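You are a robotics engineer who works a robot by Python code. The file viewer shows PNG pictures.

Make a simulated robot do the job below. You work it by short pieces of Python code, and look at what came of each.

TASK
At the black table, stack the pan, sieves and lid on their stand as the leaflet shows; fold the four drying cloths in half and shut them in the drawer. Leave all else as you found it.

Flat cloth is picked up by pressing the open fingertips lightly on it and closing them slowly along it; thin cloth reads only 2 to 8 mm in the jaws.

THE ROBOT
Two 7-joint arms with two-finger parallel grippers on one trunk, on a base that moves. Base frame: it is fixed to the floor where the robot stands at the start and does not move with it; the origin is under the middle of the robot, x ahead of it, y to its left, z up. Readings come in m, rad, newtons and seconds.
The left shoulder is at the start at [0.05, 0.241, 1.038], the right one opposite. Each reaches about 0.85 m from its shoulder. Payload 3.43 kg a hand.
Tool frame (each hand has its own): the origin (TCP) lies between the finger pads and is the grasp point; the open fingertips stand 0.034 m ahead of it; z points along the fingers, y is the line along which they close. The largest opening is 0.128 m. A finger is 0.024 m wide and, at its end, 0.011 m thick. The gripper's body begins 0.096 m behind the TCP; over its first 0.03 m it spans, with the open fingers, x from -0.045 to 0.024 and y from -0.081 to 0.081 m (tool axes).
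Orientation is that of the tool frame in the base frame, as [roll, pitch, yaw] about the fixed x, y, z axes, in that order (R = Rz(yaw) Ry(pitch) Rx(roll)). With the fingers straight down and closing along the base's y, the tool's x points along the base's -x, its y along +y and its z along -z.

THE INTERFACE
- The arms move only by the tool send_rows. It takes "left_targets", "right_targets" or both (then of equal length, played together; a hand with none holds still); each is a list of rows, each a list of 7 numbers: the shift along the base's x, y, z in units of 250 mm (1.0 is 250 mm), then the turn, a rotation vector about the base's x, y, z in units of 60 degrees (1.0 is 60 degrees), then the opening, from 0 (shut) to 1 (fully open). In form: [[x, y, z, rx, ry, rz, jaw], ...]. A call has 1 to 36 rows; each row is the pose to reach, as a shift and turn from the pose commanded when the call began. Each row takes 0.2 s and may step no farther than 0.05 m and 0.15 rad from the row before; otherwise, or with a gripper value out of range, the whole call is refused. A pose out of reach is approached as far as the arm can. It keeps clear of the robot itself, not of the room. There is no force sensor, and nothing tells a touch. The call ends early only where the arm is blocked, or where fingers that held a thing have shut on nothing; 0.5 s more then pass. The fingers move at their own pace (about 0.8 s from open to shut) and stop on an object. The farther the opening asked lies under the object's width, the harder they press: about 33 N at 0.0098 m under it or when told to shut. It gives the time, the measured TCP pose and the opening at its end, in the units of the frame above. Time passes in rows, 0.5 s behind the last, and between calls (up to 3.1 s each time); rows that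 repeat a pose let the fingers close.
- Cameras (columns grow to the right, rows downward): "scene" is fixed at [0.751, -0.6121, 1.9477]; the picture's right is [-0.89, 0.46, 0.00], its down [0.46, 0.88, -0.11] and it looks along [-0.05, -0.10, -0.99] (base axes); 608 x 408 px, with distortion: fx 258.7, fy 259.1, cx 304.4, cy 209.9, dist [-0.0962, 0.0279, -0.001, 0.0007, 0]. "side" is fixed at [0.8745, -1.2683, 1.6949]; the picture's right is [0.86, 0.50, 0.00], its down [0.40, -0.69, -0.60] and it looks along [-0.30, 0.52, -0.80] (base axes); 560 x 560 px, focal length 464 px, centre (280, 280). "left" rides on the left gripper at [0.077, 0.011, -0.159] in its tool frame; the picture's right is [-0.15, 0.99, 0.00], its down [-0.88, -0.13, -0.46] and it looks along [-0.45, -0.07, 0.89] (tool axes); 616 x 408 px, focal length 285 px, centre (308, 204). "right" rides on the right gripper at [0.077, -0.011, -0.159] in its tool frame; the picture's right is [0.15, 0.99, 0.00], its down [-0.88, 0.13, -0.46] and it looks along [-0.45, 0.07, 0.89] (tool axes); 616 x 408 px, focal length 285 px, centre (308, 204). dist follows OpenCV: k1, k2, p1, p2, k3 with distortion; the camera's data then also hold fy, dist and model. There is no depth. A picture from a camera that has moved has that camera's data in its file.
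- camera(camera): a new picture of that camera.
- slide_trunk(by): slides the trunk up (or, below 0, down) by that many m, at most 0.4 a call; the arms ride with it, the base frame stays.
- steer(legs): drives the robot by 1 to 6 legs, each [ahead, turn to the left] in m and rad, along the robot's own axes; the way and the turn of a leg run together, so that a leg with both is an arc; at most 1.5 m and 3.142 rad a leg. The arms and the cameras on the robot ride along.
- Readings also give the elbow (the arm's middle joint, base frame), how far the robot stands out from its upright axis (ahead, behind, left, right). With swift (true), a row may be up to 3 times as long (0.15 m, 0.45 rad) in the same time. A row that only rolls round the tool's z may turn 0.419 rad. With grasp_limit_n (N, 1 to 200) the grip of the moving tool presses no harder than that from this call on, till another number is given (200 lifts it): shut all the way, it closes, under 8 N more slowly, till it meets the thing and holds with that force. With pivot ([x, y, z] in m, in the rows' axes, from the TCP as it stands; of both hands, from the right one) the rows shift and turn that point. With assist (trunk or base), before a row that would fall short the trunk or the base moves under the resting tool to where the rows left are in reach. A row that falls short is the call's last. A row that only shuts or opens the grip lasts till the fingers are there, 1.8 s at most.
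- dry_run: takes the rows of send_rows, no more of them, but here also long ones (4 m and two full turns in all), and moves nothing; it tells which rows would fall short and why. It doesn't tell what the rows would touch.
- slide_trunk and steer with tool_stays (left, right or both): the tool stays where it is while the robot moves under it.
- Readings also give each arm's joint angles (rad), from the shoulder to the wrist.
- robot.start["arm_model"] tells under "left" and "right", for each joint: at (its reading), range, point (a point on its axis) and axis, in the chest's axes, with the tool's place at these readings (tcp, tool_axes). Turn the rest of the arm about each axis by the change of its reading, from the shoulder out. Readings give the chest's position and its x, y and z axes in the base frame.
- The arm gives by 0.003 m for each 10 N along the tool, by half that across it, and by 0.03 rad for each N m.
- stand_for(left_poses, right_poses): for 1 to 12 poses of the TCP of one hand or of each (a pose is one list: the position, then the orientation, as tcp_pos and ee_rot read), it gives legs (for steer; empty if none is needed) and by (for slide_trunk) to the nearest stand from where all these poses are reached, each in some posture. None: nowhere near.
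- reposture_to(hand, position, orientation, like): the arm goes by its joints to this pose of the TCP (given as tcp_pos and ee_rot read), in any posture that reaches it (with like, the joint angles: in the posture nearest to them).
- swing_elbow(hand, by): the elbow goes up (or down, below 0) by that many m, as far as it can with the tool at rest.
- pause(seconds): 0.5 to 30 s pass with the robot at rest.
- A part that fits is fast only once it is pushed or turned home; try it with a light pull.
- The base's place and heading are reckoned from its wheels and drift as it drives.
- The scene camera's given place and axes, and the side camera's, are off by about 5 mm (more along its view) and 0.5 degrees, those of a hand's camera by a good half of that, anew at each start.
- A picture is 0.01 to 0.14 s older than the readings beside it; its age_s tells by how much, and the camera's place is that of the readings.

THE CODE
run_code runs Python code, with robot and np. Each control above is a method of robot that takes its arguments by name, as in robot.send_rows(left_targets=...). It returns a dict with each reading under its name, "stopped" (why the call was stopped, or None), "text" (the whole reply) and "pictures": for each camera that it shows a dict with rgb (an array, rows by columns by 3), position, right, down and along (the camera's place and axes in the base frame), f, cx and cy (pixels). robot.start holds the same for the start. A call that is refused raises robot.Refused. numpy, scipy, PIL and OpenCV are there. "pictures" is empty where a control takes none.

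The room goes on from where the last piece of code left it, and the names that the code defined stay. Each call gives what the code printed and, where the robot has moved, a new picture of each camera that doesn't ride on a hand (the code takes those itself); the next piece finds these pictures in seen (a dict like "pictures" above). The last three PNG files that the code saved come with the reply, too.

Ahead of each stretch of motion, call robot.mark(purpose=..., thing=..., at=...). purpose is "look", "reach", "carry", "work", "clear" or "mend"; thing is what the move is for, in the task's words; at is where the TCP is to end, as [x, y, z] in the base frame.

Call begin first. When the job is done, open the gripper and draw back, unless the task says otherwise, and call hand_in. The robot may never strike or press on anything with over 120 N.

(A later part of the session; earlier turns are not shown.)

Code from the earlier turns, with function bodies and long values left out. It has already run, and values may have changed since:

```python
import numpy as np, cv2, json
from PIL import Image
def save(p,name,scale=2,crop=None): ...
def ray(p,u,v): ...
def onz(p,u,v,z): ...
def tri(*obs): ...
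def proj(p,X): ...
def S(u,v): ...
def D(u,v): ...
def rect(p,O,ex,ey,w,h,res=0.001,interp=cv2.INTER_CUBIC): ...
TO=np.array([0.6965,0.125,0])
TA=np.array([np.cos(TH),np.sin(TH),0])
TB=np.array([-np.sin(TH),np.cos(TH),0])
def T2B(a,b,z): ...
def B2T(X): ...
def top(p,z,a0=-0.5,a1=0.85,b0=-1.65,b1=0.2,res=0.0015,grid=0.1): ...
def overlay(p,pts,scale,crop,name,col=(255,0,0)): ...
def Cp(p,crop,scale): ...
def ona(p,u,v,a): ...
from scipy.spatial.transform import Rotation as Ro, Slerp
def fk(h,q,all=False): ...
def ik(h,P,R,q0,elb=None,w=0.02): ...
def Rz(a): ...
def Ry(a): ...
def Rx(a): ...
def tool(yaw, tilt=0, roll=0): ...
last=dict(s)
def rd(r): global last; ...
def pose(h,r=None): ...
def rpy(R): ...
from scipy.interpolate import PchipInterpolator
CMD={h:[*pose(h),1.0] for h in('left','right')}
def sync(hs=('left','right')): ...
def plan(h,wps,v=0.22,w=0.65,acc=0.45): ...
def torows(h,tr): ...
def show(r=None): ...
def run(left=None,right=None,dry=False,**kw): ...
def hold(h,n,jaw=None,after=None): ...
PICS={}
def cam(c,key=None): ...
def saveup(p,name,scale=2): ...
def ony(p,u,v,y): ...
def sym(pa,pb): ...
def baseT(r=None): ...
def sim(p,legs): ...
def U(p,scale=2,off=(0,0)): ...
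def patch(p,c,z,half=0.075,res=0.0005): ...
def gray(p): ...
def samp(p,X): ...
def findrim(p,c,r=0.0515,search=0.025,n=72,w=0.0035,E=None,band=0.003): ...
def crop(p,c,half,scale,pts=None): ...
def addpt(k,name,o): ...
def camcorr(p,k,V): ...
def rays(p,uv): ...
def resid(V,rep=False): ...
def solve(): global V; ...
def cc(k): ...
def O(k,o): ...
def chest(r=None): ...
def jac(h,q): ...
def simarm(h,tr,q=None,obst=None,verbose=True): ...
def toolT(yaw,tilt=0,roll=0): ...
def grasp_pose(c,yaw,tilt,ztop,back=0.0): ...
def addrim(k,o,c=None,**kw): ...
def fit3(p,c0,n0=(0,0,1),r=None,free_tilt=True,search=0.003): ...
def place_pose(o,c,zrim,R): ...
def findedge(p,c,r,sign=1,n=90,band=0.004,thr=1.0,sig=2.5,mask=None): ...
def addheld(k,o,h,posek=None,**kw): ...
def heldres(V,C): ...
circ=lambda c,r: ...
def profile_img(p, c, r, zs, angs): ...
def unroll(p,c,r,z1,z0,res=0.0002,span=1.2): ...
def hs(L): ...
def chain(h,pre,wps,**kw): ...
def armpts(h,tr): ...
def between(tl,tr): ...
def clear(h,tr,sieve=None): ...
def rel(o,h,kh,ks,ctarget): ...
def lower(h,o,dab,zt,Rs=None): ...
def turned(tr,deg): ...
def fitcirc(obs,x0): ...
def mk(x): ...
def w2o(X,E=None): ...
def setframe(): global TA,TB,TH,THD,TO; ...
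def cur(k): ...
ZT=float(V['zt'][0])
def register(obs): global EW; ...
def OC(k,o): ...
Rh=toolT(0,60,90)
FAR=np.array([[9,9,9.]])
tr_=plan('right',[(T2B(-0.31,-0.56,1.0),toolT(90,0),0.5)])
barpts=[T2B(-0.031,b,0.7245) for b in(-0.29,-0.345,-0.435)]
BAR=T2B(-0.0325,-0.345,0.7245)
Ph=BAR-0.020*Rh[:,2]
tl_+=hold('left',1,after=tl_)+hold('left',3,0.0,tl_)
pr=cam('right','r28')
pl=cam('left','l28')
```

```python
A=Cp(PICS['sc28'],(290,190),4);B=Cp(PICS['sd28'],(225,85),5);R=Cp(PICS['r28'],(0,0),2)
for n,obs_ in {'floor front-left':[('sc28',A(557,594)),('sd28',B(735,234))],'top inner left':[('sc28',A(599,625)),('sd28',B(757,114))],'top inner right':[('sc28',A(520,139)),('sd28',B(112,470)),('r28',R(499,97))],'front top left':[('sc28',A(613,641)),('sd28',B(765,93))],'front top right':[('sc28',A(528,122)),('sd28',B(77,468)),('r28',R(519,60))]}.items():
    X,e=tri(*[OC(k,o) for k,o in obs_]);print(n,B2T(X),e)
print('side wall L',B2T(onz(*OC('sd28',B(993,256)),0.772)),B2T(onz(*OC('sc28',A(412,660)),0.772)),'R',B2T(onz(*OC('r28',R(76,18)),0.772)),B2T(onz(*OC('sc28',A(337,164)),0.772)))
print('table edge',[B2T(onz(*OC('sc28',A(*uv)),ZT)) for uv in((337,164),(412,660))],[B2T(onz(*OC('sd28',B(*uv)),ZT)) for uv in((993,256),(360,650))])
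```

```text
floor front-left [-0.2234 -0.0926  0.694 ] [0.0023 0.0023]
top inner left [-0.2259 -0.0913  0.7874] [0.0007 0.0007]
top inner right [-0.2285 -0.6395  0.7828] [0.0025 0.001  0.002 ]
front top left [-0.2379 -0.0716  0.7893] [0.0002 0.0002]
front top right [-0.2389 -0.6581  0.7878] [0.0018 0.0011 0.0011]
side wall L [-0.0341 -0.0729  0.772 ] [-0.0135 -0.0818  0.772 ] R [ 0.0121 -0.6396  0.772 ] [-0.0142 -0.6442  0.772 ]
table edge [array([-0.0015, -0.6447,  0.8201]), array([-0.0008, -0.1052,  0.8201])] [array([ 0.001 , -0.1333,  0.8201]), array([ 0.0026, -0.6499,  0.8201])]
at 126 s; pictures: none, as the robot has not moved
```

```python
P,R,_=CMD['left'];P=P+0.0012*TA
BARo=pose('left')[0]+0.020*R[:,2]
R1_=toolT(-8,50,90);R2_=toolT(-10,30,85)
tl_=chain('left',[(P,R,0.24)]*3,[(BARo-0.048*R1_[:,2],R1_,0.26,0.08),(T2B(-0.335,-0.335,0.83),R2_,0.3,0.18),(T2B(-0.30,-0.33,0.99),toolT(-90,12),0.4)])
simarm('left',tl_,obst=FAR);between(tl_,hold('right',1));run(left=tl_,dry=True)
for P_,R_,j in tl_:
    tips=[B2T(P_+R_@[x,sy*(j*.064+.011),0.034]) for x in(-.011,.011) for sy in(-1,1)]
    print('tip a max %.4f z min %.3f  wrist'%(max(t[0] for t in tips),min(t[2] for t in tips)),B2T(P_-0.236*R_[:,2]))
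```

```text
left 18 rows; arm clr 14.642 hand clr 14.719 err 0.0000 q [ 1.21  0.26 -0.92  1.81  1.37 -1.96 -0.2 ] elbowT [-0.375 -0.04   1.057] lim margin 0.05
arm-arm min 0.153 at row 15 of 18
18 rows; every row is in reach
tip a max -0.2610 z min 0.695  wrist [-0.508  -0.345   0.8525]
tip a max -0.2610 z min 0.695  wrist [-0.508  -0.345   0.8525]
tip a max -0.2610 z min 0.695  wrist [-0.508  -0.345   0.8525]
tip a max -0.2628 z min 0.695  wrist [-0.5084 -0.3407  0.8567]
tip a max -0.2662 z min 0.697  wrist [-0.5085 -0.333   0.8652]
tip a max -0.2696 z min 0.700  wrist [-0.5079 -0.3257  0.8749]
tip a max -0.2729 z min 0.704  wrist [-0.5063 -0.3194  0.8861]
tip a max -0.2761 z min 0.709  wrist [-0.5035 -0.3151  0.8994]
tip a max -0.2791 z min 0.716  wrist [-0.4989 -0.3142  0.9161]
tip a max -0.2836 z min 0.732  wrist [-0.4889 -0.3151  0.9478]
tip a max -0.2879 z min 0.753  wrist [-0.4749 -0.3164  0.985 ]
tip a max -0.2907 z min 0.777  wrist [-0.4576 -0.3157  1.0224]
tip a max -0.2909 z min 0.805  wrist [-0.4346 -0.3108  1.0623]
tip a max -0.2878 z min 0.841  wrist [-0.404  -0.3037  1.1062]
tip a max -0.2813 z min 0.880  wrist [-0.3688 -0.2956  1.1494]
tip a max -0.2724 z min 0.920  wrist [-0.332  -0.2875  1.1893]
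tip a max -0.2658 z min 0.946  wrist [-0.308  -0.2825  1.2132]
tip a max -0.2634 z min 0.954  wrist [-0.3    -0.2809  1.2208]
at 126 s; pictures: scene, side
```

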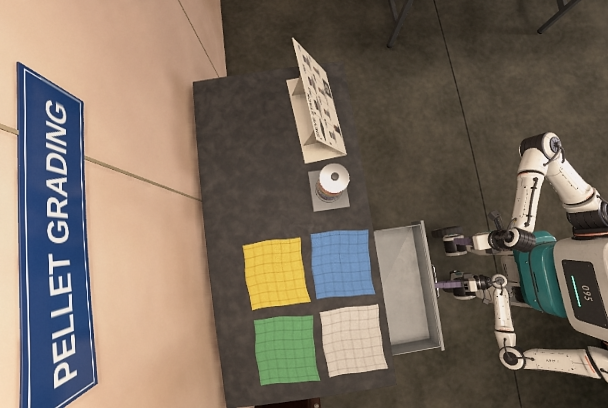

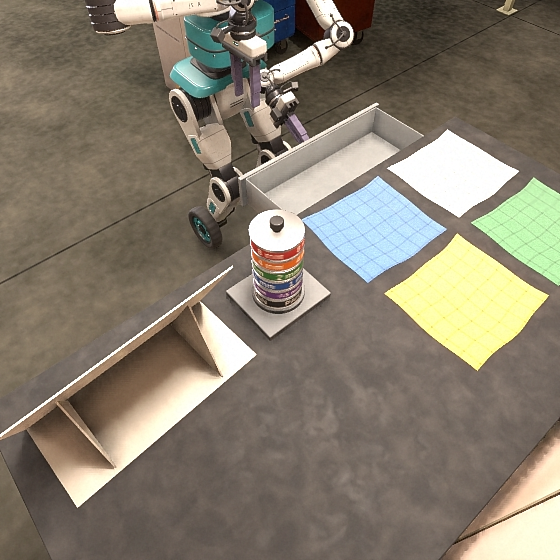

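```python
tl_=chain('left',[(P,R,0.24)]*3,[(BARo-0.048*R1_[:,2],R1_,0.26,0.08),(T2B(-0.335,-0.34,0.83),R2_,0.3,0.18),(T2B(-0.25,-0.39,0.955),toolT(-90,15),0.4)])
simarm('left',tl_,obst=FAR);between(tl_,hold('right',1))
robot.mark(purpose='clear',thing='drawer',at=tl_[-1][0].tolist())
run(left=tl_);show()
b0=baseT();print(b0);d=-0.42-b0[0]
robot.mark(purpose='reach',thing='blue drying cloth',at=T2B(0.157,-0.52,0.855).tolist())
rd(robot.steer(legs=[[float(d),float(-b0[2])]]));sync();show();print(baseT())
pr=cam('right','r29');pl=cam('left','l29');cam('side','sd29');cam('scene','sc29');saveup(pr,'r.png');saveup(pl,'l.png')
```

```text
left 18 rows; arm clr 14.674 hand clr 14.757 err 0.0000 q [ 1.21  0.11 -0.99  1.53  1.23 -1.81 -0.36] elbowT [-0.37  -0.086  1.052] lim margin 0.20
arm-arm min 0.106 at row 17 of 18
left T [-0.2501 -0.39    0.9552] rot [-179.8   15.1   72.1] gap 0.0517 elbowT [-0.368 -0.081  1.059] q [ 1.24  0.13 -1.03  1.52  1.28 -1.78 -0.34]
right T [-0.3097 -0.5601  0.9993] rot [-179.8   -0.3 -108.1] gap 0.0626 elbowT [-0.457 -0.821  1.223] q [ 1.94  0.91 -1.73  2.04  1.83 -1.6  -0.44]
t 130.4 stopped None base [-0.1088, 0.0105, -0.294] chest [-0.1093, 0.0117, 1.1517]
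[-0.7074 -0.3526  0.0215]
left T [ 0.0458 -0.3976  0.9551] rot [-179.9   15.1   70.9] gap 0.0517 elbowT [-0.065 -0.087  1.059] q [ 1.24  0.13 -1.03  1.52  1.27 -1.78 -0.34]
right T [-0.0173 -0.566   0.9991] rot [-179.9   -0.3 -109.2] gap 0.0626 elbowT [-0.17  -0.824  1.223] q [ 1.94  0.91 -1.73  2.04  1.83 -1.6  -0.44]
t 132.8 stopped None base [0.1754, -0.0799, -0.318] chest [0.1734, -0.0784, 1.1517]
[-0.4092 -0.3503 -0.0025]
at 133 s; pictures: scene, side, r.png, l.png
```

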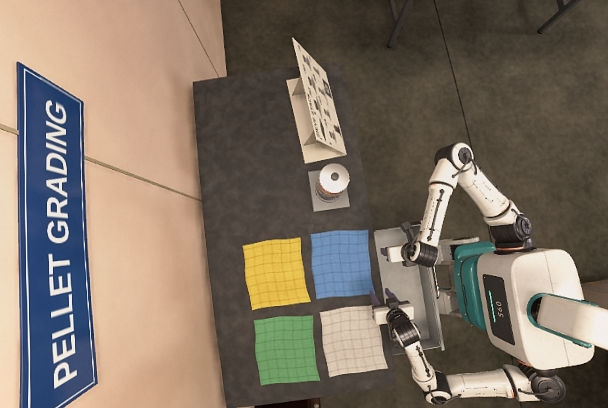

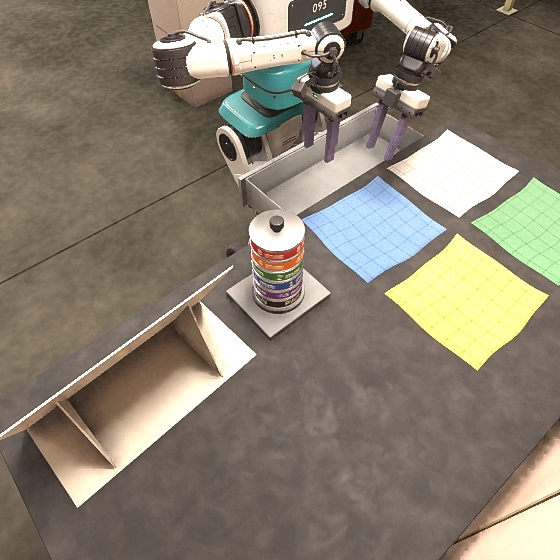

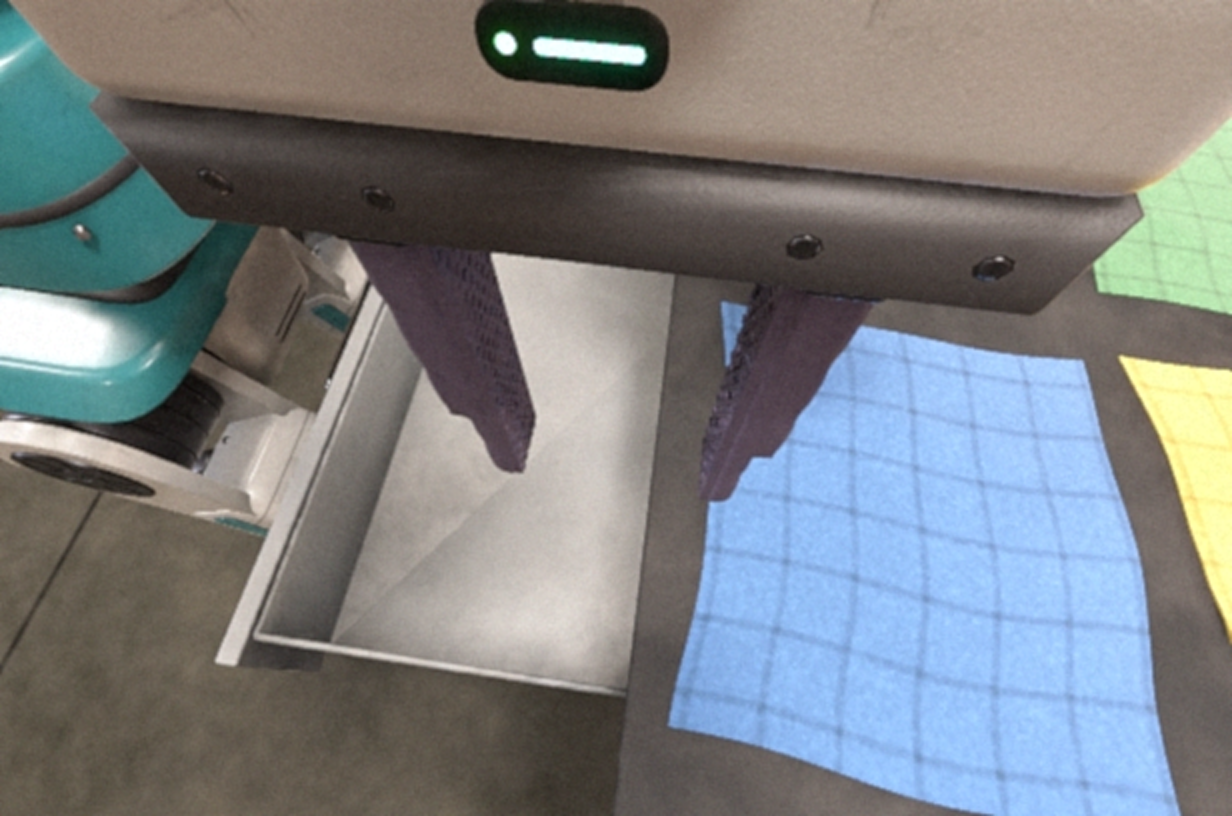

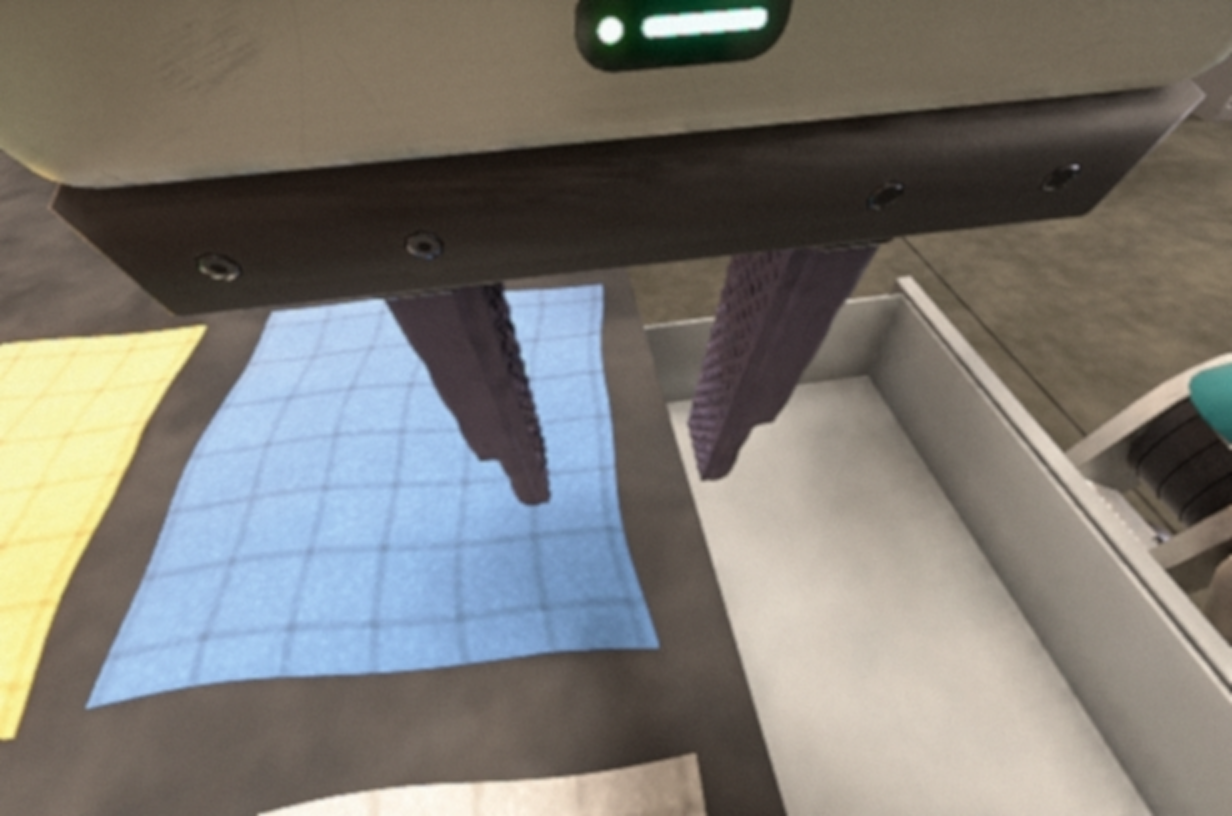

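```python
L=U(PICS['l29']);R=U(PICS['r29'])
ob=[('l29','b_nl',L(659,647)),('l29','b_fl',L(85,709)),('l29','b_nr',L(603,285)),('l29','b_fr',L(272,311)),('l29','y_nr',L(208,324)),('l29','w_nr',L(696,753)),('l29','y_nl',L(13,738)),
('r29','b_nl',R(721,302)),('r29','b_fl',R(1084,361)),('r29','b_nr',R(668,725)),('r29','y_nl',R(1117,355)),('r29','g_nr',R(1097,292))]
register(ob);print(baseT())
for n,a,b in(('b_nl',L(659,647),R(721,302)),('b_fl',L(85,709),R(1084,361)),('b_nr',L(603,285),R(668,725)),('floor front right',L(870,376),R(333,640)),('top inner right',L(900,296),R(260,635))):
    X,e=tri(OC('l29',a),OC('r29',b));print(n,B2T(X),e)
def topv(k,a0,a1,b0,b1,z,res=0.0005,grid=0.05): return top(cur(k),z,a0,a1,b0,b1,res,grid)
Image.fromarray(hs([topv(k,-0.02,0.32,-0.70,-0.34,ZT+.001) for k in('l29','r29')])).save('a.png')
```

```text
EW [-0.008  -0.0043  0.0102] res [-0.9 -0.1 -2.8 -0.1  0.7 -0.8 -0.5 -0.9  0.8 -1.3  0.3 -1.7 -0.8  1.4  0.1 -0.1  0.6  1.  -0.7 -0.7 -3.2 -0.9 -1.9  1.6]
[-0.4076 -0.3499 -0.0019]
b_nl [ 0.037  -0.3749  0.8214] [0.0004 0.0004]
b_fl [ 0.2913 -0.3911  0.8203] [0.0008 0.0008]
b_nr [ 0.0234 -0.6523  0.8229] [0.0001 0.0001]
floor front right [-0.2266 -0.634   0.6936] [0.0012 0.0012]
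top inner right [-0.2287 -0.6393  0.7843] [0.0001 0.0001]
at 133 s; pictures: a.png
```

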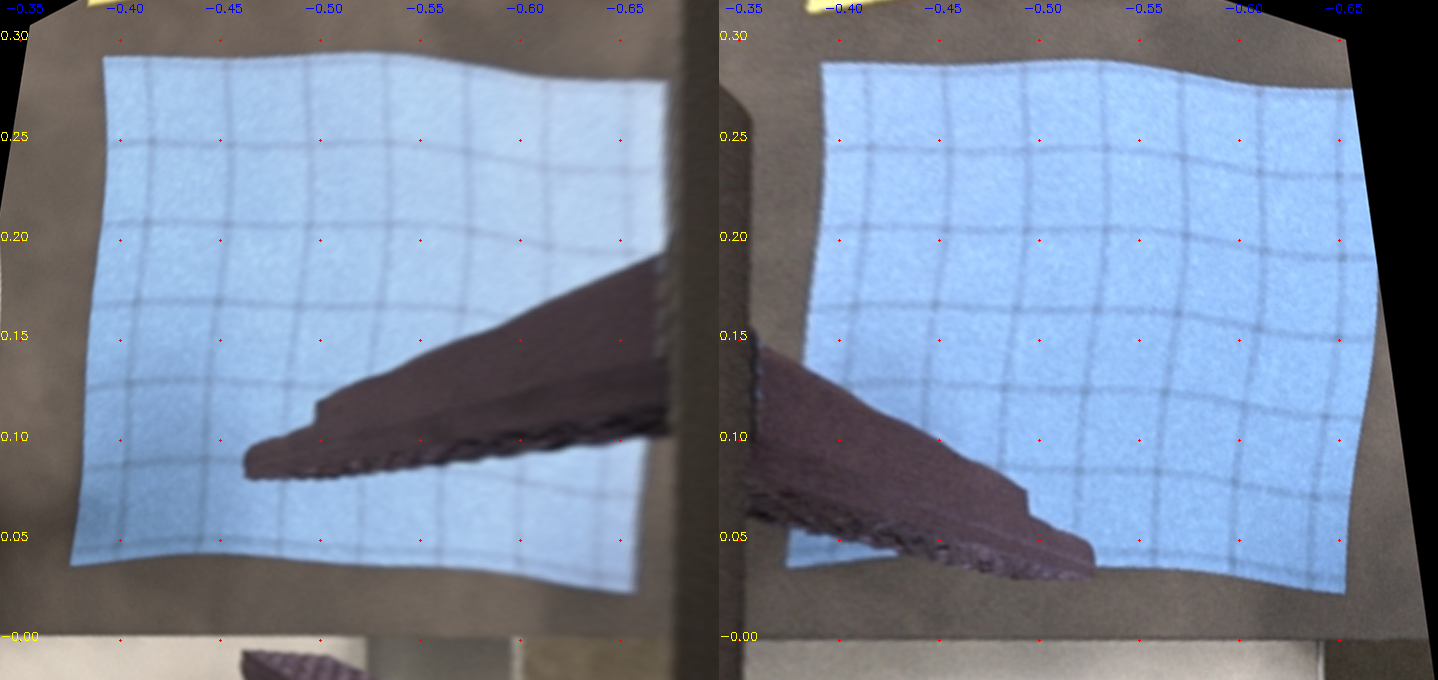

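```python
ZC=0.8215;ZF=0.6936
def RbT(deg): return Ro.from_rotvec(TB*np.radians(deg)).as_matrix()   # + : wrist leans to +a
def tipdrop(R,j=0.0): return max(-(R@[x,sy*(j*.064+d),0.034])[2] for x in(-.011,.011) for sy in(-1,1) for d in(0,.008))
def pinch_poses(ac,bc,ang,tl,tr,half=0.087,press=0.002):
    out={}
    for h,sg,t in(('left',1,tl),('right',-1,tr)):
        R=toolT(-90*sg+ang,t);c=T2B(ac-sg*half*np.sin(np.radians(ang)),bc+sg*half*np.cos(np.radians(ang)),0)
        tip=R@[0.011*np.sign(t)*min(1,abs(t)/10),0,0.034]
        out[h]=(np.r_[c[:2]-tip[:2],ZC-press+tipdrop(R)],R)
    return out
PP=pinch_poses(0.1603,-0.5265,-4,18,0);JO=0.40
sync()
TR={}
for h in PP:
    P,R=PP[h];TR[h]=plan(h,[(P+[0,0,0.035]-0.008*TA,R,JO,0.18),(P+[0,0,0.01],R,JO,0.07),(P,R,JO,0.025)],acc=0.35);simarm(h,TR[h],obst=FAR)
between(TR['left'],TR['right'])
FU={}
for h,sg,t in(('left',1,12),('right',-1,0)):
    P,R=PP[h];b=-0.48+sg*0.087;R0=toolT(-90*sg,t)
    FU[h]=chain(h,TR[h],[(P+[0,0,0.14]-0.02*TA,R,0),(T2B(-0.05,b,0.99),R0,0),(T2B(-0.045,b,0.85),R0,0),(T2B(-0.15,b,0.74),RbT(-10)@R0,0)]);simarm(h,FU[h],obst=FAR)
run(left=FU['left'],right=FU['right'],dry=True)
```

```text
left 10 rows; arm clr 14.563 hand clr 14.656 err 0.0000 q [ 1.29 -0.2  -1.08  0.59  1.22 -1.44 -0.95] elbowT [-0.069 -0.186  1.076] lim margin 0.20
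right 12 rows; arm clr 14.825 hand clr 14.829 err 0.0000 q [ 1.6   0.64 -1.83  1.25  1.67 -1.35 -0.91] elbowT [-0.1   -0.76   1.154] lim margin 0.66
arm-arm min 0.104 at row 1 of 12
left 28 rows; arm clr 14.562 hand clr 14.629 err 0.0000 q [ 0.74  0.26 -1.57  2.08  0.55 -1.57  0.13] elbowT [-0.154 -0.048  0.927] lim margin 0.43
right 29 rows; arm clr 14.819 hand clr 14.823 err 0.0000 q [ 1.32  1.   -2.18  2.44  0.62 -1.22  0.13] elbowT [-0.187 -0.842  1.094] lim margin 0.07
29 rows; every row is in reach
at 133 s; pictures: scene, side
```

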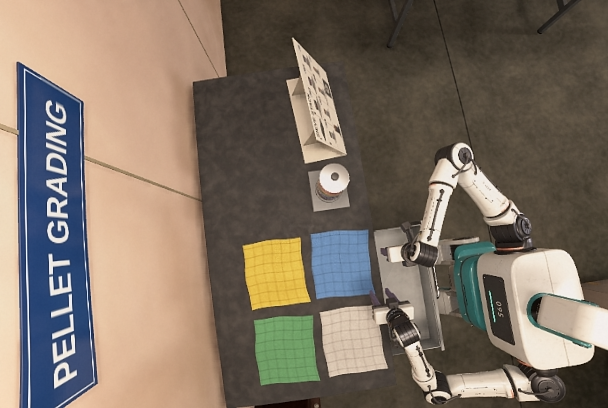

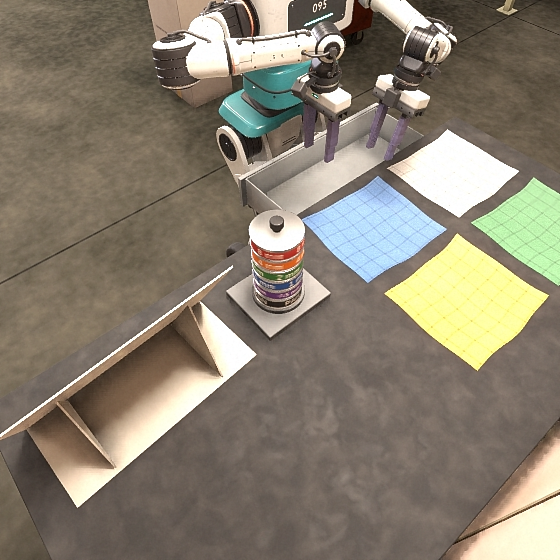

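```python
HH=('left','right')
def plan2(wps,v=0.2,w=0.65,acc=0.35,pre=None):
    """wps: list of ({h:(P,R)},jaw,v): both hands on one clock"""
    st={h:(pre[h][-1] if pre else CMD[h]) for h in HH}
    Y=[np.concatenate([np.r_[st[h][0],0,0,0,st[h][2]] for h in HH])];Vs=[]
    for d,j,vv_ in wps:
        Y.append(np.concatenate([np.r_[d[h][0],Ro.from_matrix(d[h][1]@st[h][1].T).as_rotvec(),Y[-1][6+7*i] if j is None else j] for i,h in enumerate(HH)]));Vs.append(vv_ or v)
    Y=np.array(Y);nr=lambda D,a:np.linalg.norm(D[:,a:a+3],axis=1)
    def length(D,k): return np.max([nr(D,0),nr(D,7),nr(D,3)*k,nr(D,10)*k],0)
    u=np.r_[0,np.cumsum(length(np.diff(Y,axis=0),0.3)+1e-4)];F=PchipInterpolator(u,Y);uu=np.linspace(0,u[-1],800);ds=length(np.diff(F(uu),axis=0),v/w)+1e-9
    vm=np.array(Vs)[np.clip(np.searchsorted(u,uu[:-1],side='right')-1,0,len(Vs)-1)];vv=np.r_[0.0,np.minimum(vm[:-1],vm[1:]),0.0]
    for i in range(1,len(vv)): vv[i]=min(vv[i],np.sqrt(vv[i-1]**2+2*acc*ds[i-1]))
    for i in range(len(vv)-2,-1,-1): vv[i]=min(vv[i],np.sqrt(vv[i+1]**2+2*acc*ds[i]))
    t=np.r_[0,np.cumsum(2*ds/(vv[:-1]+vv[1:]+1e-9))];n=max(1,int(np.ceil(t[-1]/0.2)));out=F(np.interp(np.arange(1,n+1)*t[-1]/n,t,uu))
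    return {h:(list(pre[h]) if pre else [])+[(y[7*i:7*i+3],Ro.from_rotvec(y[7*i+3:7*i+6]).as_matrix()@st[h][1],float(np.clip(y[7*i+6],0,1))) for y in out] for i,h in enumerate(HH)}
def off(PP,d): return {h:(PP[h][0]+d,PP[h][1]) for h in PP}
def devs():
    for h in HH: print(h,'dev mm',np.round((B2T(pose(h)[0])-B2T(CMD[h][0]))*1000,1),'gap',last[h+'_finger_gap'])
UP=np.array([0,0,1.])
TR=plan2([(off(PP,0.04*UP-0.01*TA),JO,0.2),(off(PP,0.01*UP),JO,0.08),(PP,JO,0.025)])
robot.mark(purpose='reach',thing='blue drying cloth',at=PP['right'][0].tolist())
run(**TR);show();devs()
pr=cam('right','r30');pl=cam('left','l30');saveup(pr,'r.png',1.5);saveup(pl,'l.png',1.5)
```

```text
left T [ 0.1662 -0.4397  0.8571] rot [179.9  18.   67.7] gap 0.0505 elbowT [-0.068 -0.185  1.075] q [ 1.28 -0.2  -1.06  0.6   1.2  -1.44 -0.95]
right T [ 0.1544 -0.6131  0.8544] rot [-179.9   -0.1 -111.8] gap 0.0515 elbowT [-0.1   -0.761  1.154] q [ 1.6   0.64 -1.83  1.25  1.67 -1.35 -0.91]
t 135.9 stopped None base [0.1759, -0.0801, -0.318] chest [0.1734, -0.0782, 1.1509]
left dev mm [-0.2 -0.   1.9] gap 0.0505
right dev mm [0.2 0.1 0.9] gap 0.0515
at 136 s; pictures: scene, side, r.png, l.png
```

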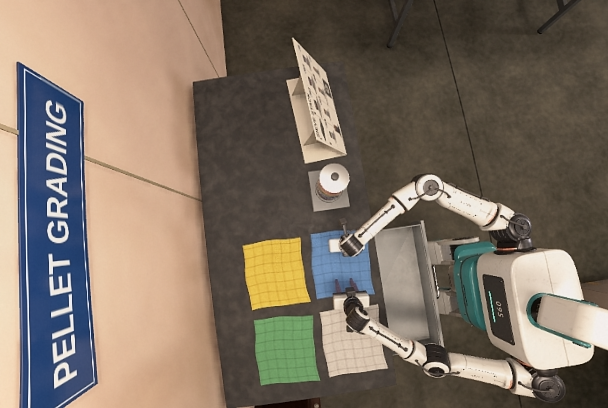

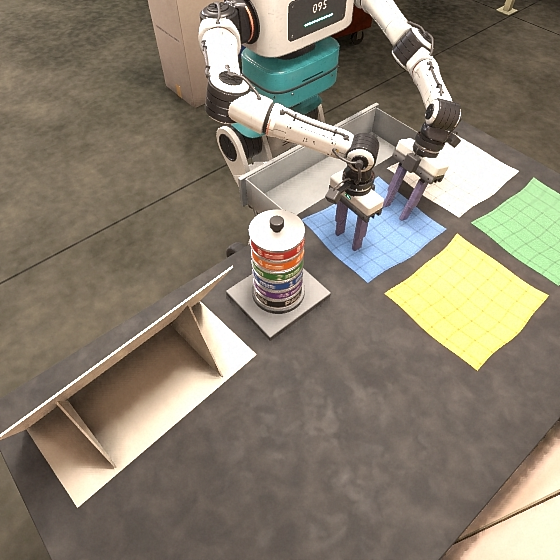

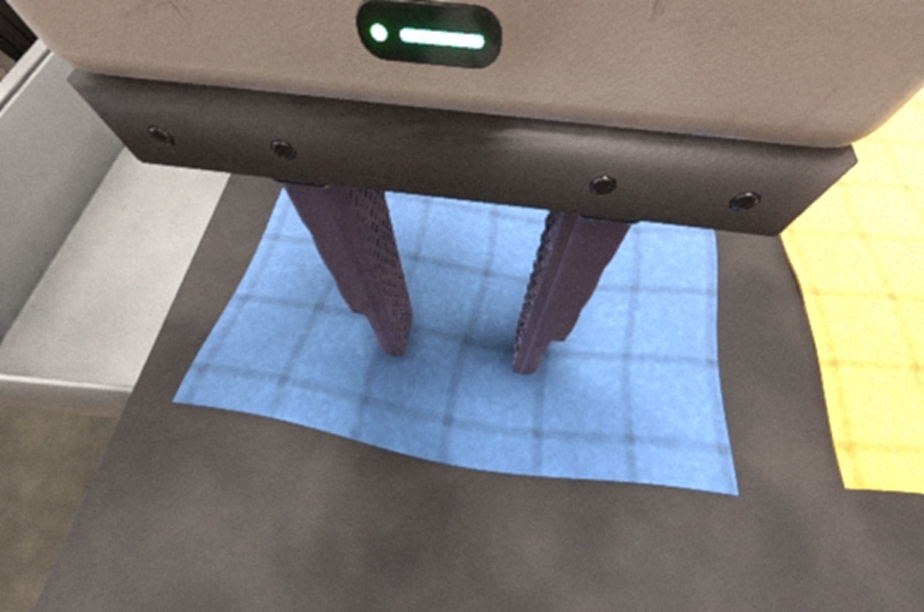

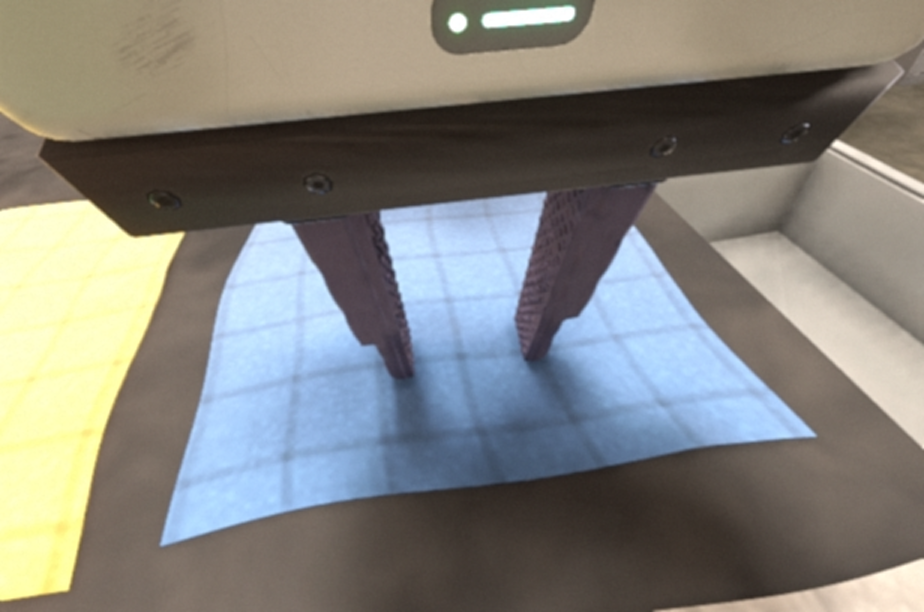

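```python
def closing(dz={'left':0,'right':0},j0=None,n=8,pre=None):
    out={}
    for h in HH:
        P,R,j=pre[h][-1] if pre else CMD[h];P=P-dz[h]*UP
        out[h]=(list(pre[h]) if pre else [])+[(P,R,j)]+[(P,R,float(x)) for x in np.linspace(j,0.1,n+1)[1:]]+[(P,R,0.0)]*2
    return out
robot.mark(purpose='work',thing='blue drying cloth',at=PP['right'][0].tolist())
run(**closing({'left':0,'right':0.001},n=7));show();devs()
pr=cam('right','r31');pl=cam('left','l31');cam('side','sd31');saveup(pr,'r.png',1.5);saveup(pl,'l.png',1.5);save(PICS['sd31'],'a.png',5,(290,150,470,300))
```

```text
left T [ 0.1667 -0.4397  0.857 ] rot [-180.    18.2   68.1] gap 0.002 elbowT [-0.069 -0.187  1.075] q [ 1.28 -0.2  -1.06  0.59  1.2  -1.44 -0.95]
right T [ 0.1545 -0.6129  0.8543] rot [-179.8    0.1 -112.1] gap 0.0024 elbowT [-0.1   -0.761  1.153] q [ 1.6   0.64 -1.83  1.25  1.67 -1.35 -0.91]
t 151.0 stopped None base [0.1759, -0.08, -0.318] chest [0.1732, -0.0781, 1.1509]
left dev mm [ 0.3 -0.1  1.8] gap 0.002
right dev mm [0.3 0.4 1.8] gap 0.0024
at 151 s; pictures: scene, side, r.png, l.png, a.png
```

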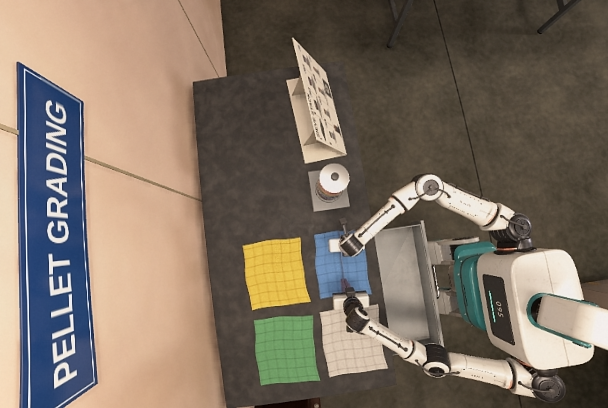

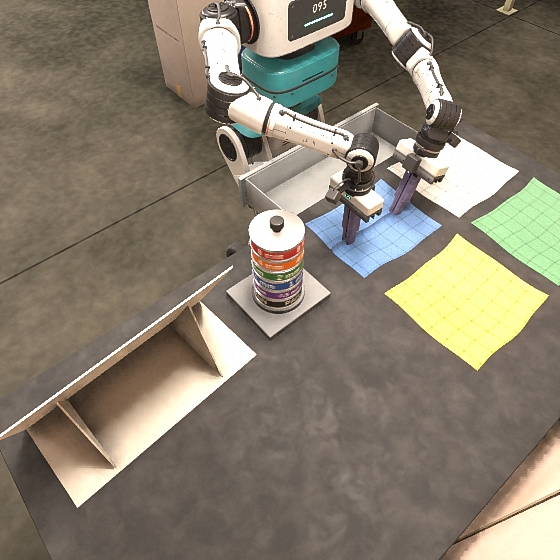

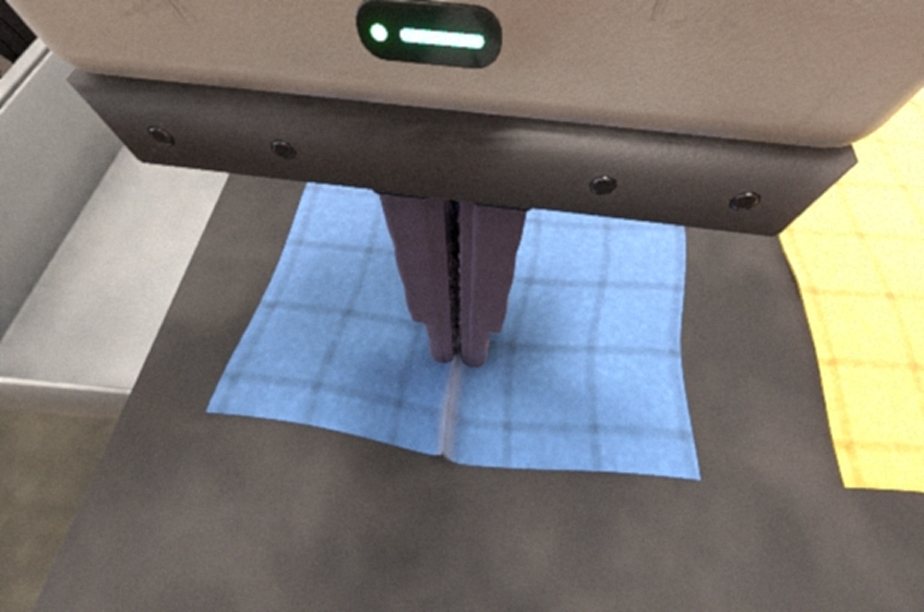

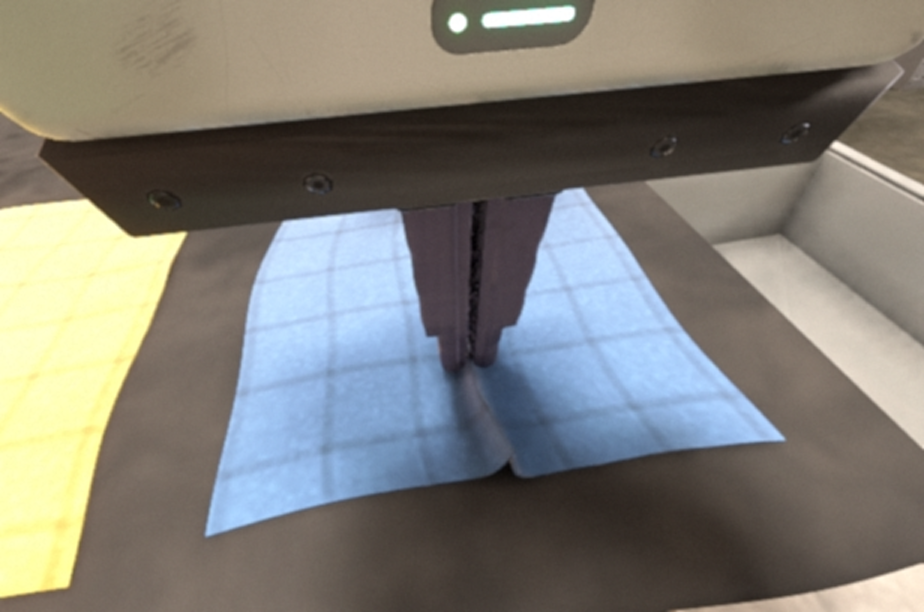

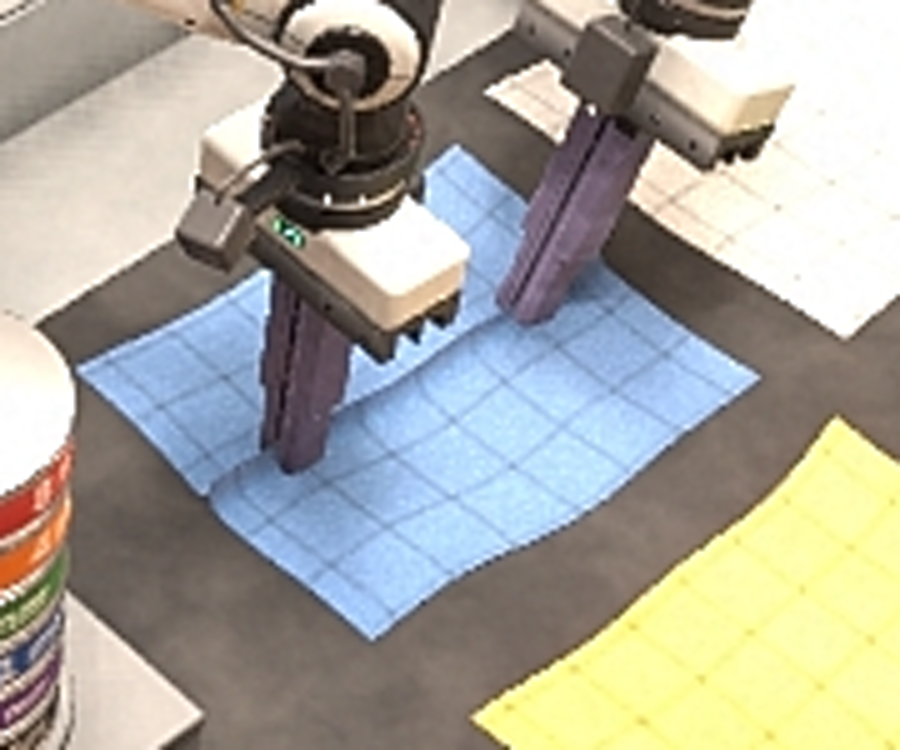

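```python
def setgrip(PP,ac,bc,ang):
    global G0;G0=dict(PP={h:(PP[h][0].copy(),PP[h][1].copy()) for h in HH},c=T2B(ac,bc,ZC-0.002),ang=ang)
def rigid(a,b,z,ang=0,lean=0):
    M=RbT(lean)@Rz(np.radians(ang-G0['ang']))
    return {h:(T2B(a,b,z)+M@(G0['PP'][h][0]-G0['c']),M@G0['PP'][h][1]) for h in HH}
setgrip(PP,0.1603,-0.5265,-4)
TR=plan2([(rigid(0.158,-0.5265,0.88,-4),0,0.09),(rigid(0.14,-0.52,0.955,-3),0,0.12),(rigid(0.02,-0.49,0.972,0),0,0.15),(rigid(-0.05,-0.478,0.94,0),0,0.12),(rigid(-0.055,-0.478,0.87,0),0,0.1)],acc=0.25)
for h in HH: simarm(h,TR[h],obst=FAR)
run(**TR,dry=True)
robot.mark(purpose='carry',thing='blue drying cloth',at=rigid(-0.15,-0.478,0.71)['right'][0].tolist())
run(**TR);show();devs()
pr=cam('right','r32');pl=cam('left','l32');cam('side','sd32');saveup(pr,'r.png',1.5);saveup(pl,'l.png',1.5);save(PICS['sd32'],'a.png',5,(235,90,435,240))
```

```text
left 21 rows; arm clr 14.556 hand clr 14.624 err 0.0000 q [ 1.01  0.24 -1.08  1.97  1.18 -1.74 -0.08] elbowT [-0.096 -0.051  0.997] lim margin 0.26
right 21 rows; arm clr 14.810 hand clr 14.814 err 0.0000 q [ 1.78  0.98 -1.85  2.22  1.6  -1.42 -0.35] elbowT [-0.175 -0.837  1.185] lim margin 0.29
21 rows; every row is in reach
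left T [-0.0558 -0.3915  0.9059] rot [-179.9   18.1   71.8] gap 0.002 elbowT [-0.083 -0.035  1.03 ] q [ 1.13  0.3  -1.2   1.97  1.27 -1.61 -0.03]
right T [-0.0551 -0.5646  0.9041] rot [ 179.9   -0.1 -108.1] gap 0.0024 elbowT [-0.174 -0.837  1.185] q [ 1.78  0.98 -1.85  2.22  1.6  -1.42 -0.35]
t 156.2 stopped None base [0.1759, -0.08, -0.318] chest [0.1737, -0.0784, 1.1514]
left dev mm [-0.8 -0.6  0.2] gap 0.002
right dev mm [-0.1  0.4  0.1] gap 0.0024
at 157 s; pictures: scene, side, r.png, l.png, a.png
```

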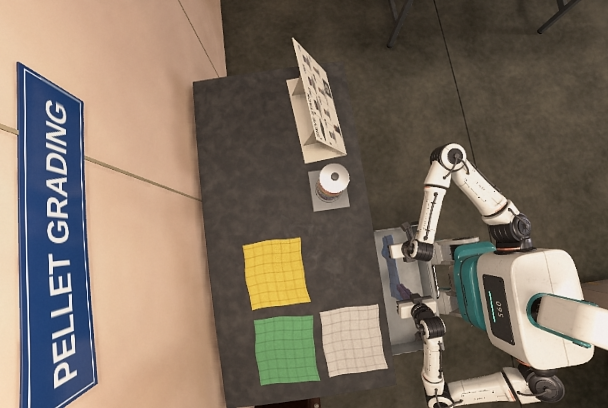

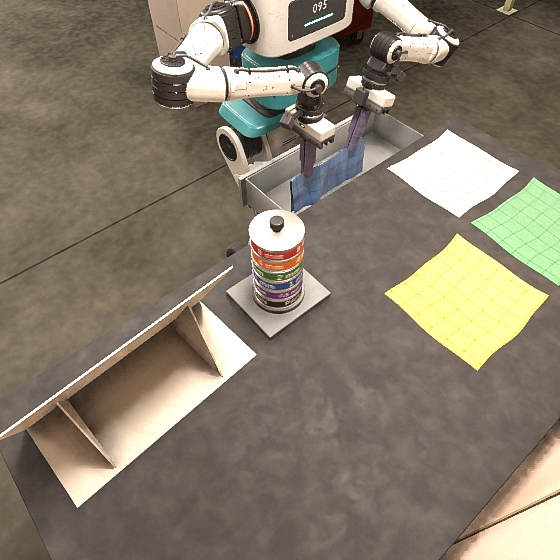

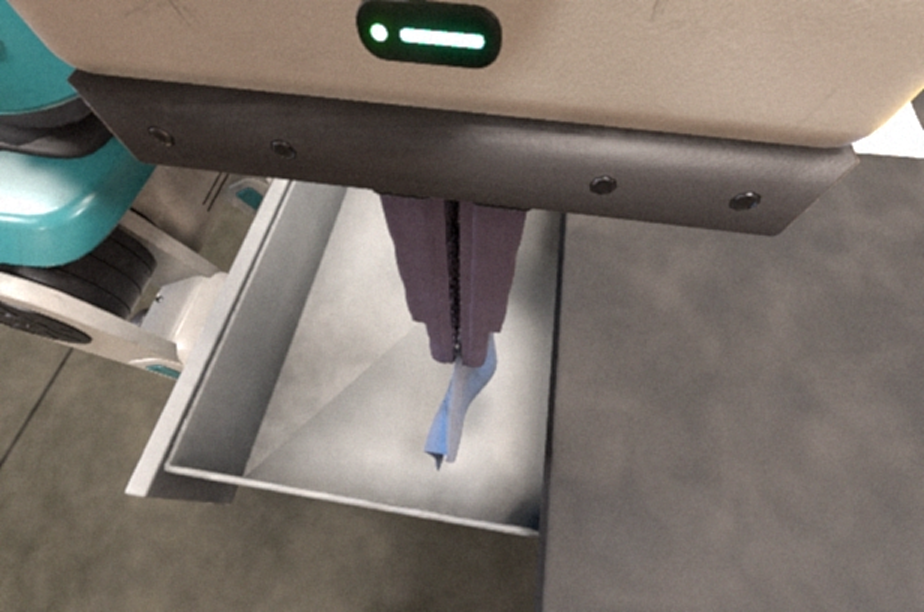

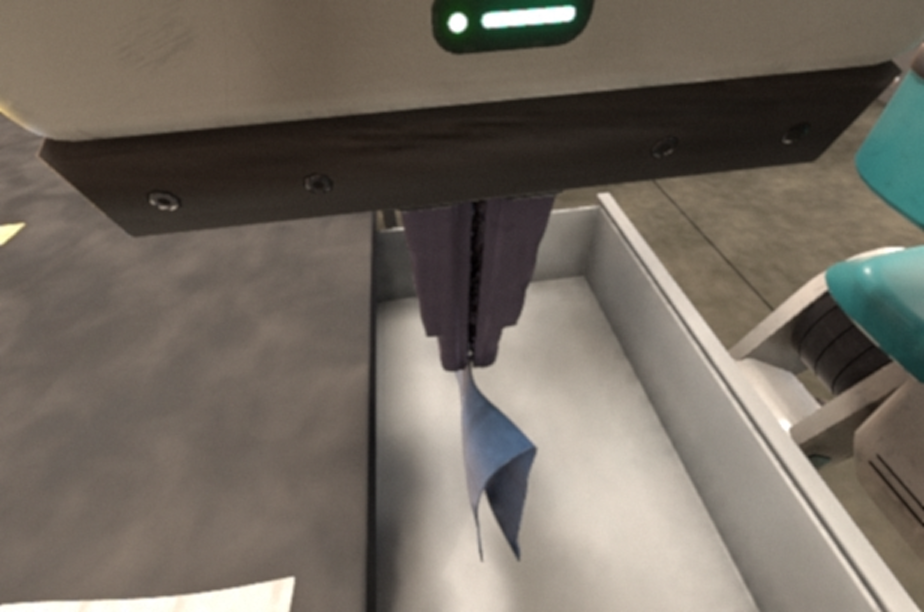

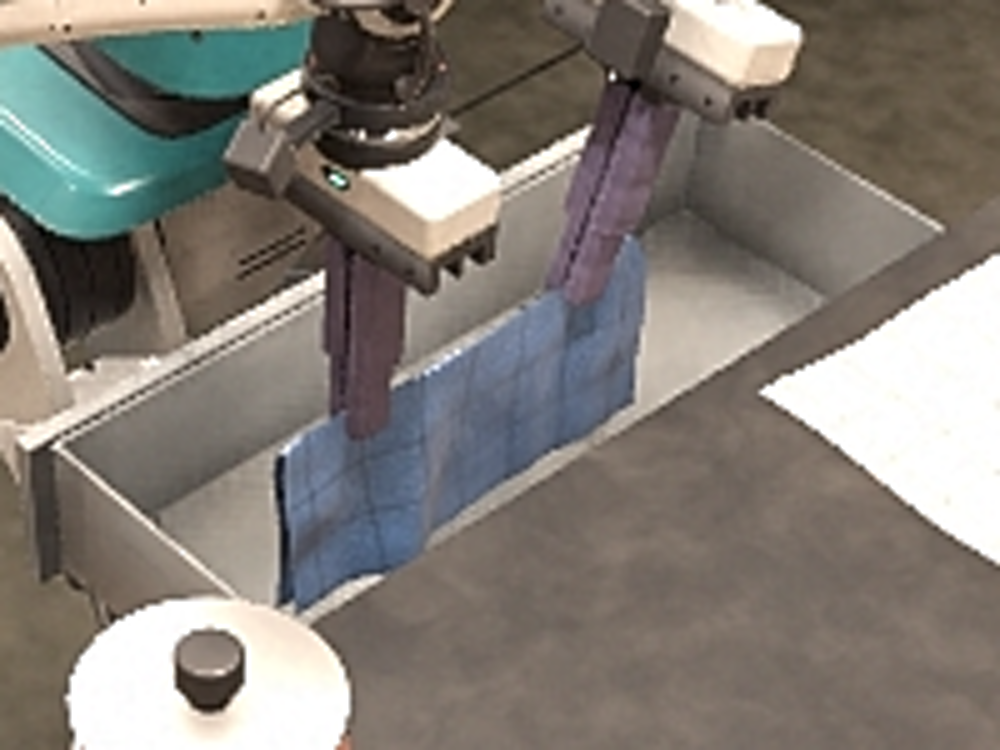

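```python
def laywps(b,zf,aend=-0.172,lean=-5):
    return [(rigid(-0.036,b,zf+0.135),0,0.08),(rigid(-0.05,b,zf+0.109),0,0.06),(rigid(-0.085,b,zf+0.085,0,lean*.3),0,0.06),(rigid(aend+0.035,b,zf+0.04,0,lean*.7),0,0.06),(rigid(aend,b,zf+0.012,0,lean),0,0.05)]
TR=plan2(laywps(-0.478,ZF),acc=0.25)
for h in HH: simarm(h,TR[h],obst=FAR)
between(TR['left'],TR['right']);run(**TR,dry=True)
for P_,R_,j in TR['right'][::2]: print(B2T(P_+R_@[0,0,.034]))
```

```text
left 21 rows; arm clr 14.546 hand clr 14.708 err 0.0000 q [ 0.76  0.35 -1.6   2.15  0.62 -1.42  0.17] elbowT [-0.154 -0.022  0.935] lim margin 0.36
right 21 rows; arm clr 14.890 hand clr 14.894 err 0.0000 q [ 1.31  1.   -2.18  2.46  0.7  -1.22  0.12] elbowT [-0.186 -0.841  1.093] lim margin 0.06
arm-arm min 0.110 at row 12 of 21
21 rows; every row is in reach
[-0.0516 -0.565   0.8665]
[-0.0373 -0.565   0.8407]
[-0.0404 -0.565   0.8155]
[-0.0556 -0.565   0.7973]
[-0.0752 -0.565   0.785 ]
[-0.0941 -0.565   0.7713]
[-0.1117 -0.565   0.7559]
[-0.1292 -0.565   0.7403]
[-0.1454 -0.565   0.7267]
[-0.1606 -0.565   0.7146]
[-0.172  -0.565   0.7056]
at 157 s; pictures: scene, side
```

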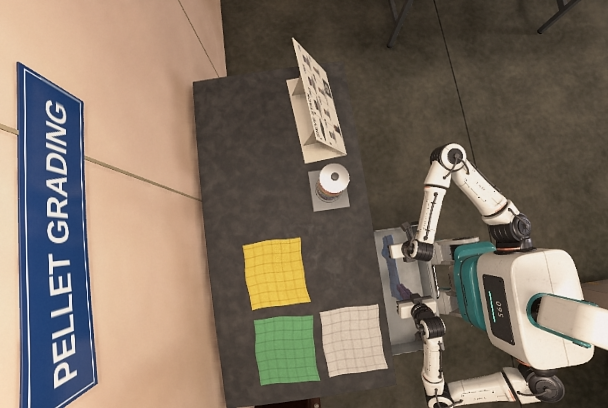

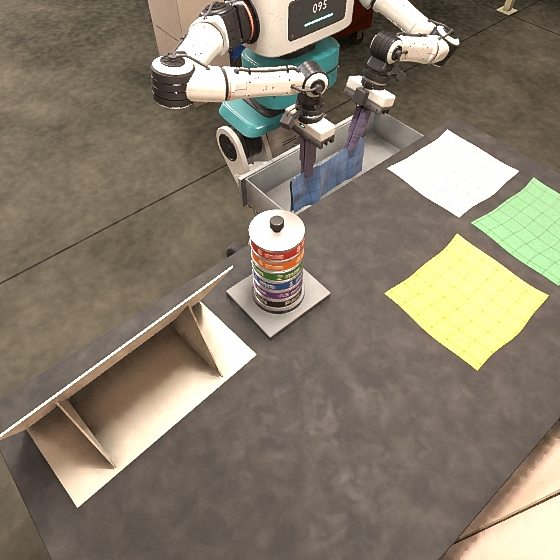

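```python
def ona(p,u,v,a):
    o,d=ray(p,u,v);t=(a-(o-TO)@TA)/(d@TA);return B2T(o+t*d)
B=Cp(PICS['sd32'],(235,90),5)
zb=[ona(*OC('sd32',B(*uv)),-0.056) for uv in((635,402),(296,606),(500,478))];print(zb)
hang=0.87-np.mean([z[2] for z in zb]);print('hang',hang)
if 0.10<hang<0.13:
    run(**TR);show();devs()
    pr=cam('right','r33');pl=cam('left','l33');cam('side','sd33');saveup(pr,'r.png',1.5);saveup(pl,'l.png',1.5);save(PICS['sd33'],'a.png',5,(235,90,435,240))
```

```text
[array([-0.056 , -0.3322,  0.7589]), array([-0.056 , -0.6073,  0.7621]), array([-0.056 , -0.4475,  0.7646])]
hang 0.10811888773790101
left T [-0.1761 -0.3912  0.742 ] rot [174.9  18.2  70.4] gap 0.002 elbowT [-0.154 -0.021  0.936] q [ 0.77  0.35 -1.61  2.15  0.62 -1.42  0.17]
right T [-0.1749 -0.5647  0.7393] rot [-175.2    0.2 -108.1] gap 0.0024 elbowT [-0.187 -0.842  1.093] q [ 1.31  1.   -2.17  2.46  0.71 -1.22  0.11]
t 161.6 stopped None base [0.1759, -0.08, -0.318] chest [0.1737, -0.0784, 1.1515]
left dev mm [-1.  -0.2  0.8] gap 0.002
right dev mm [ 0.1  0.3 -0.2] gap 0.0024
at 162 s; pictures: scene, side, r.png, l.png, a.png
```

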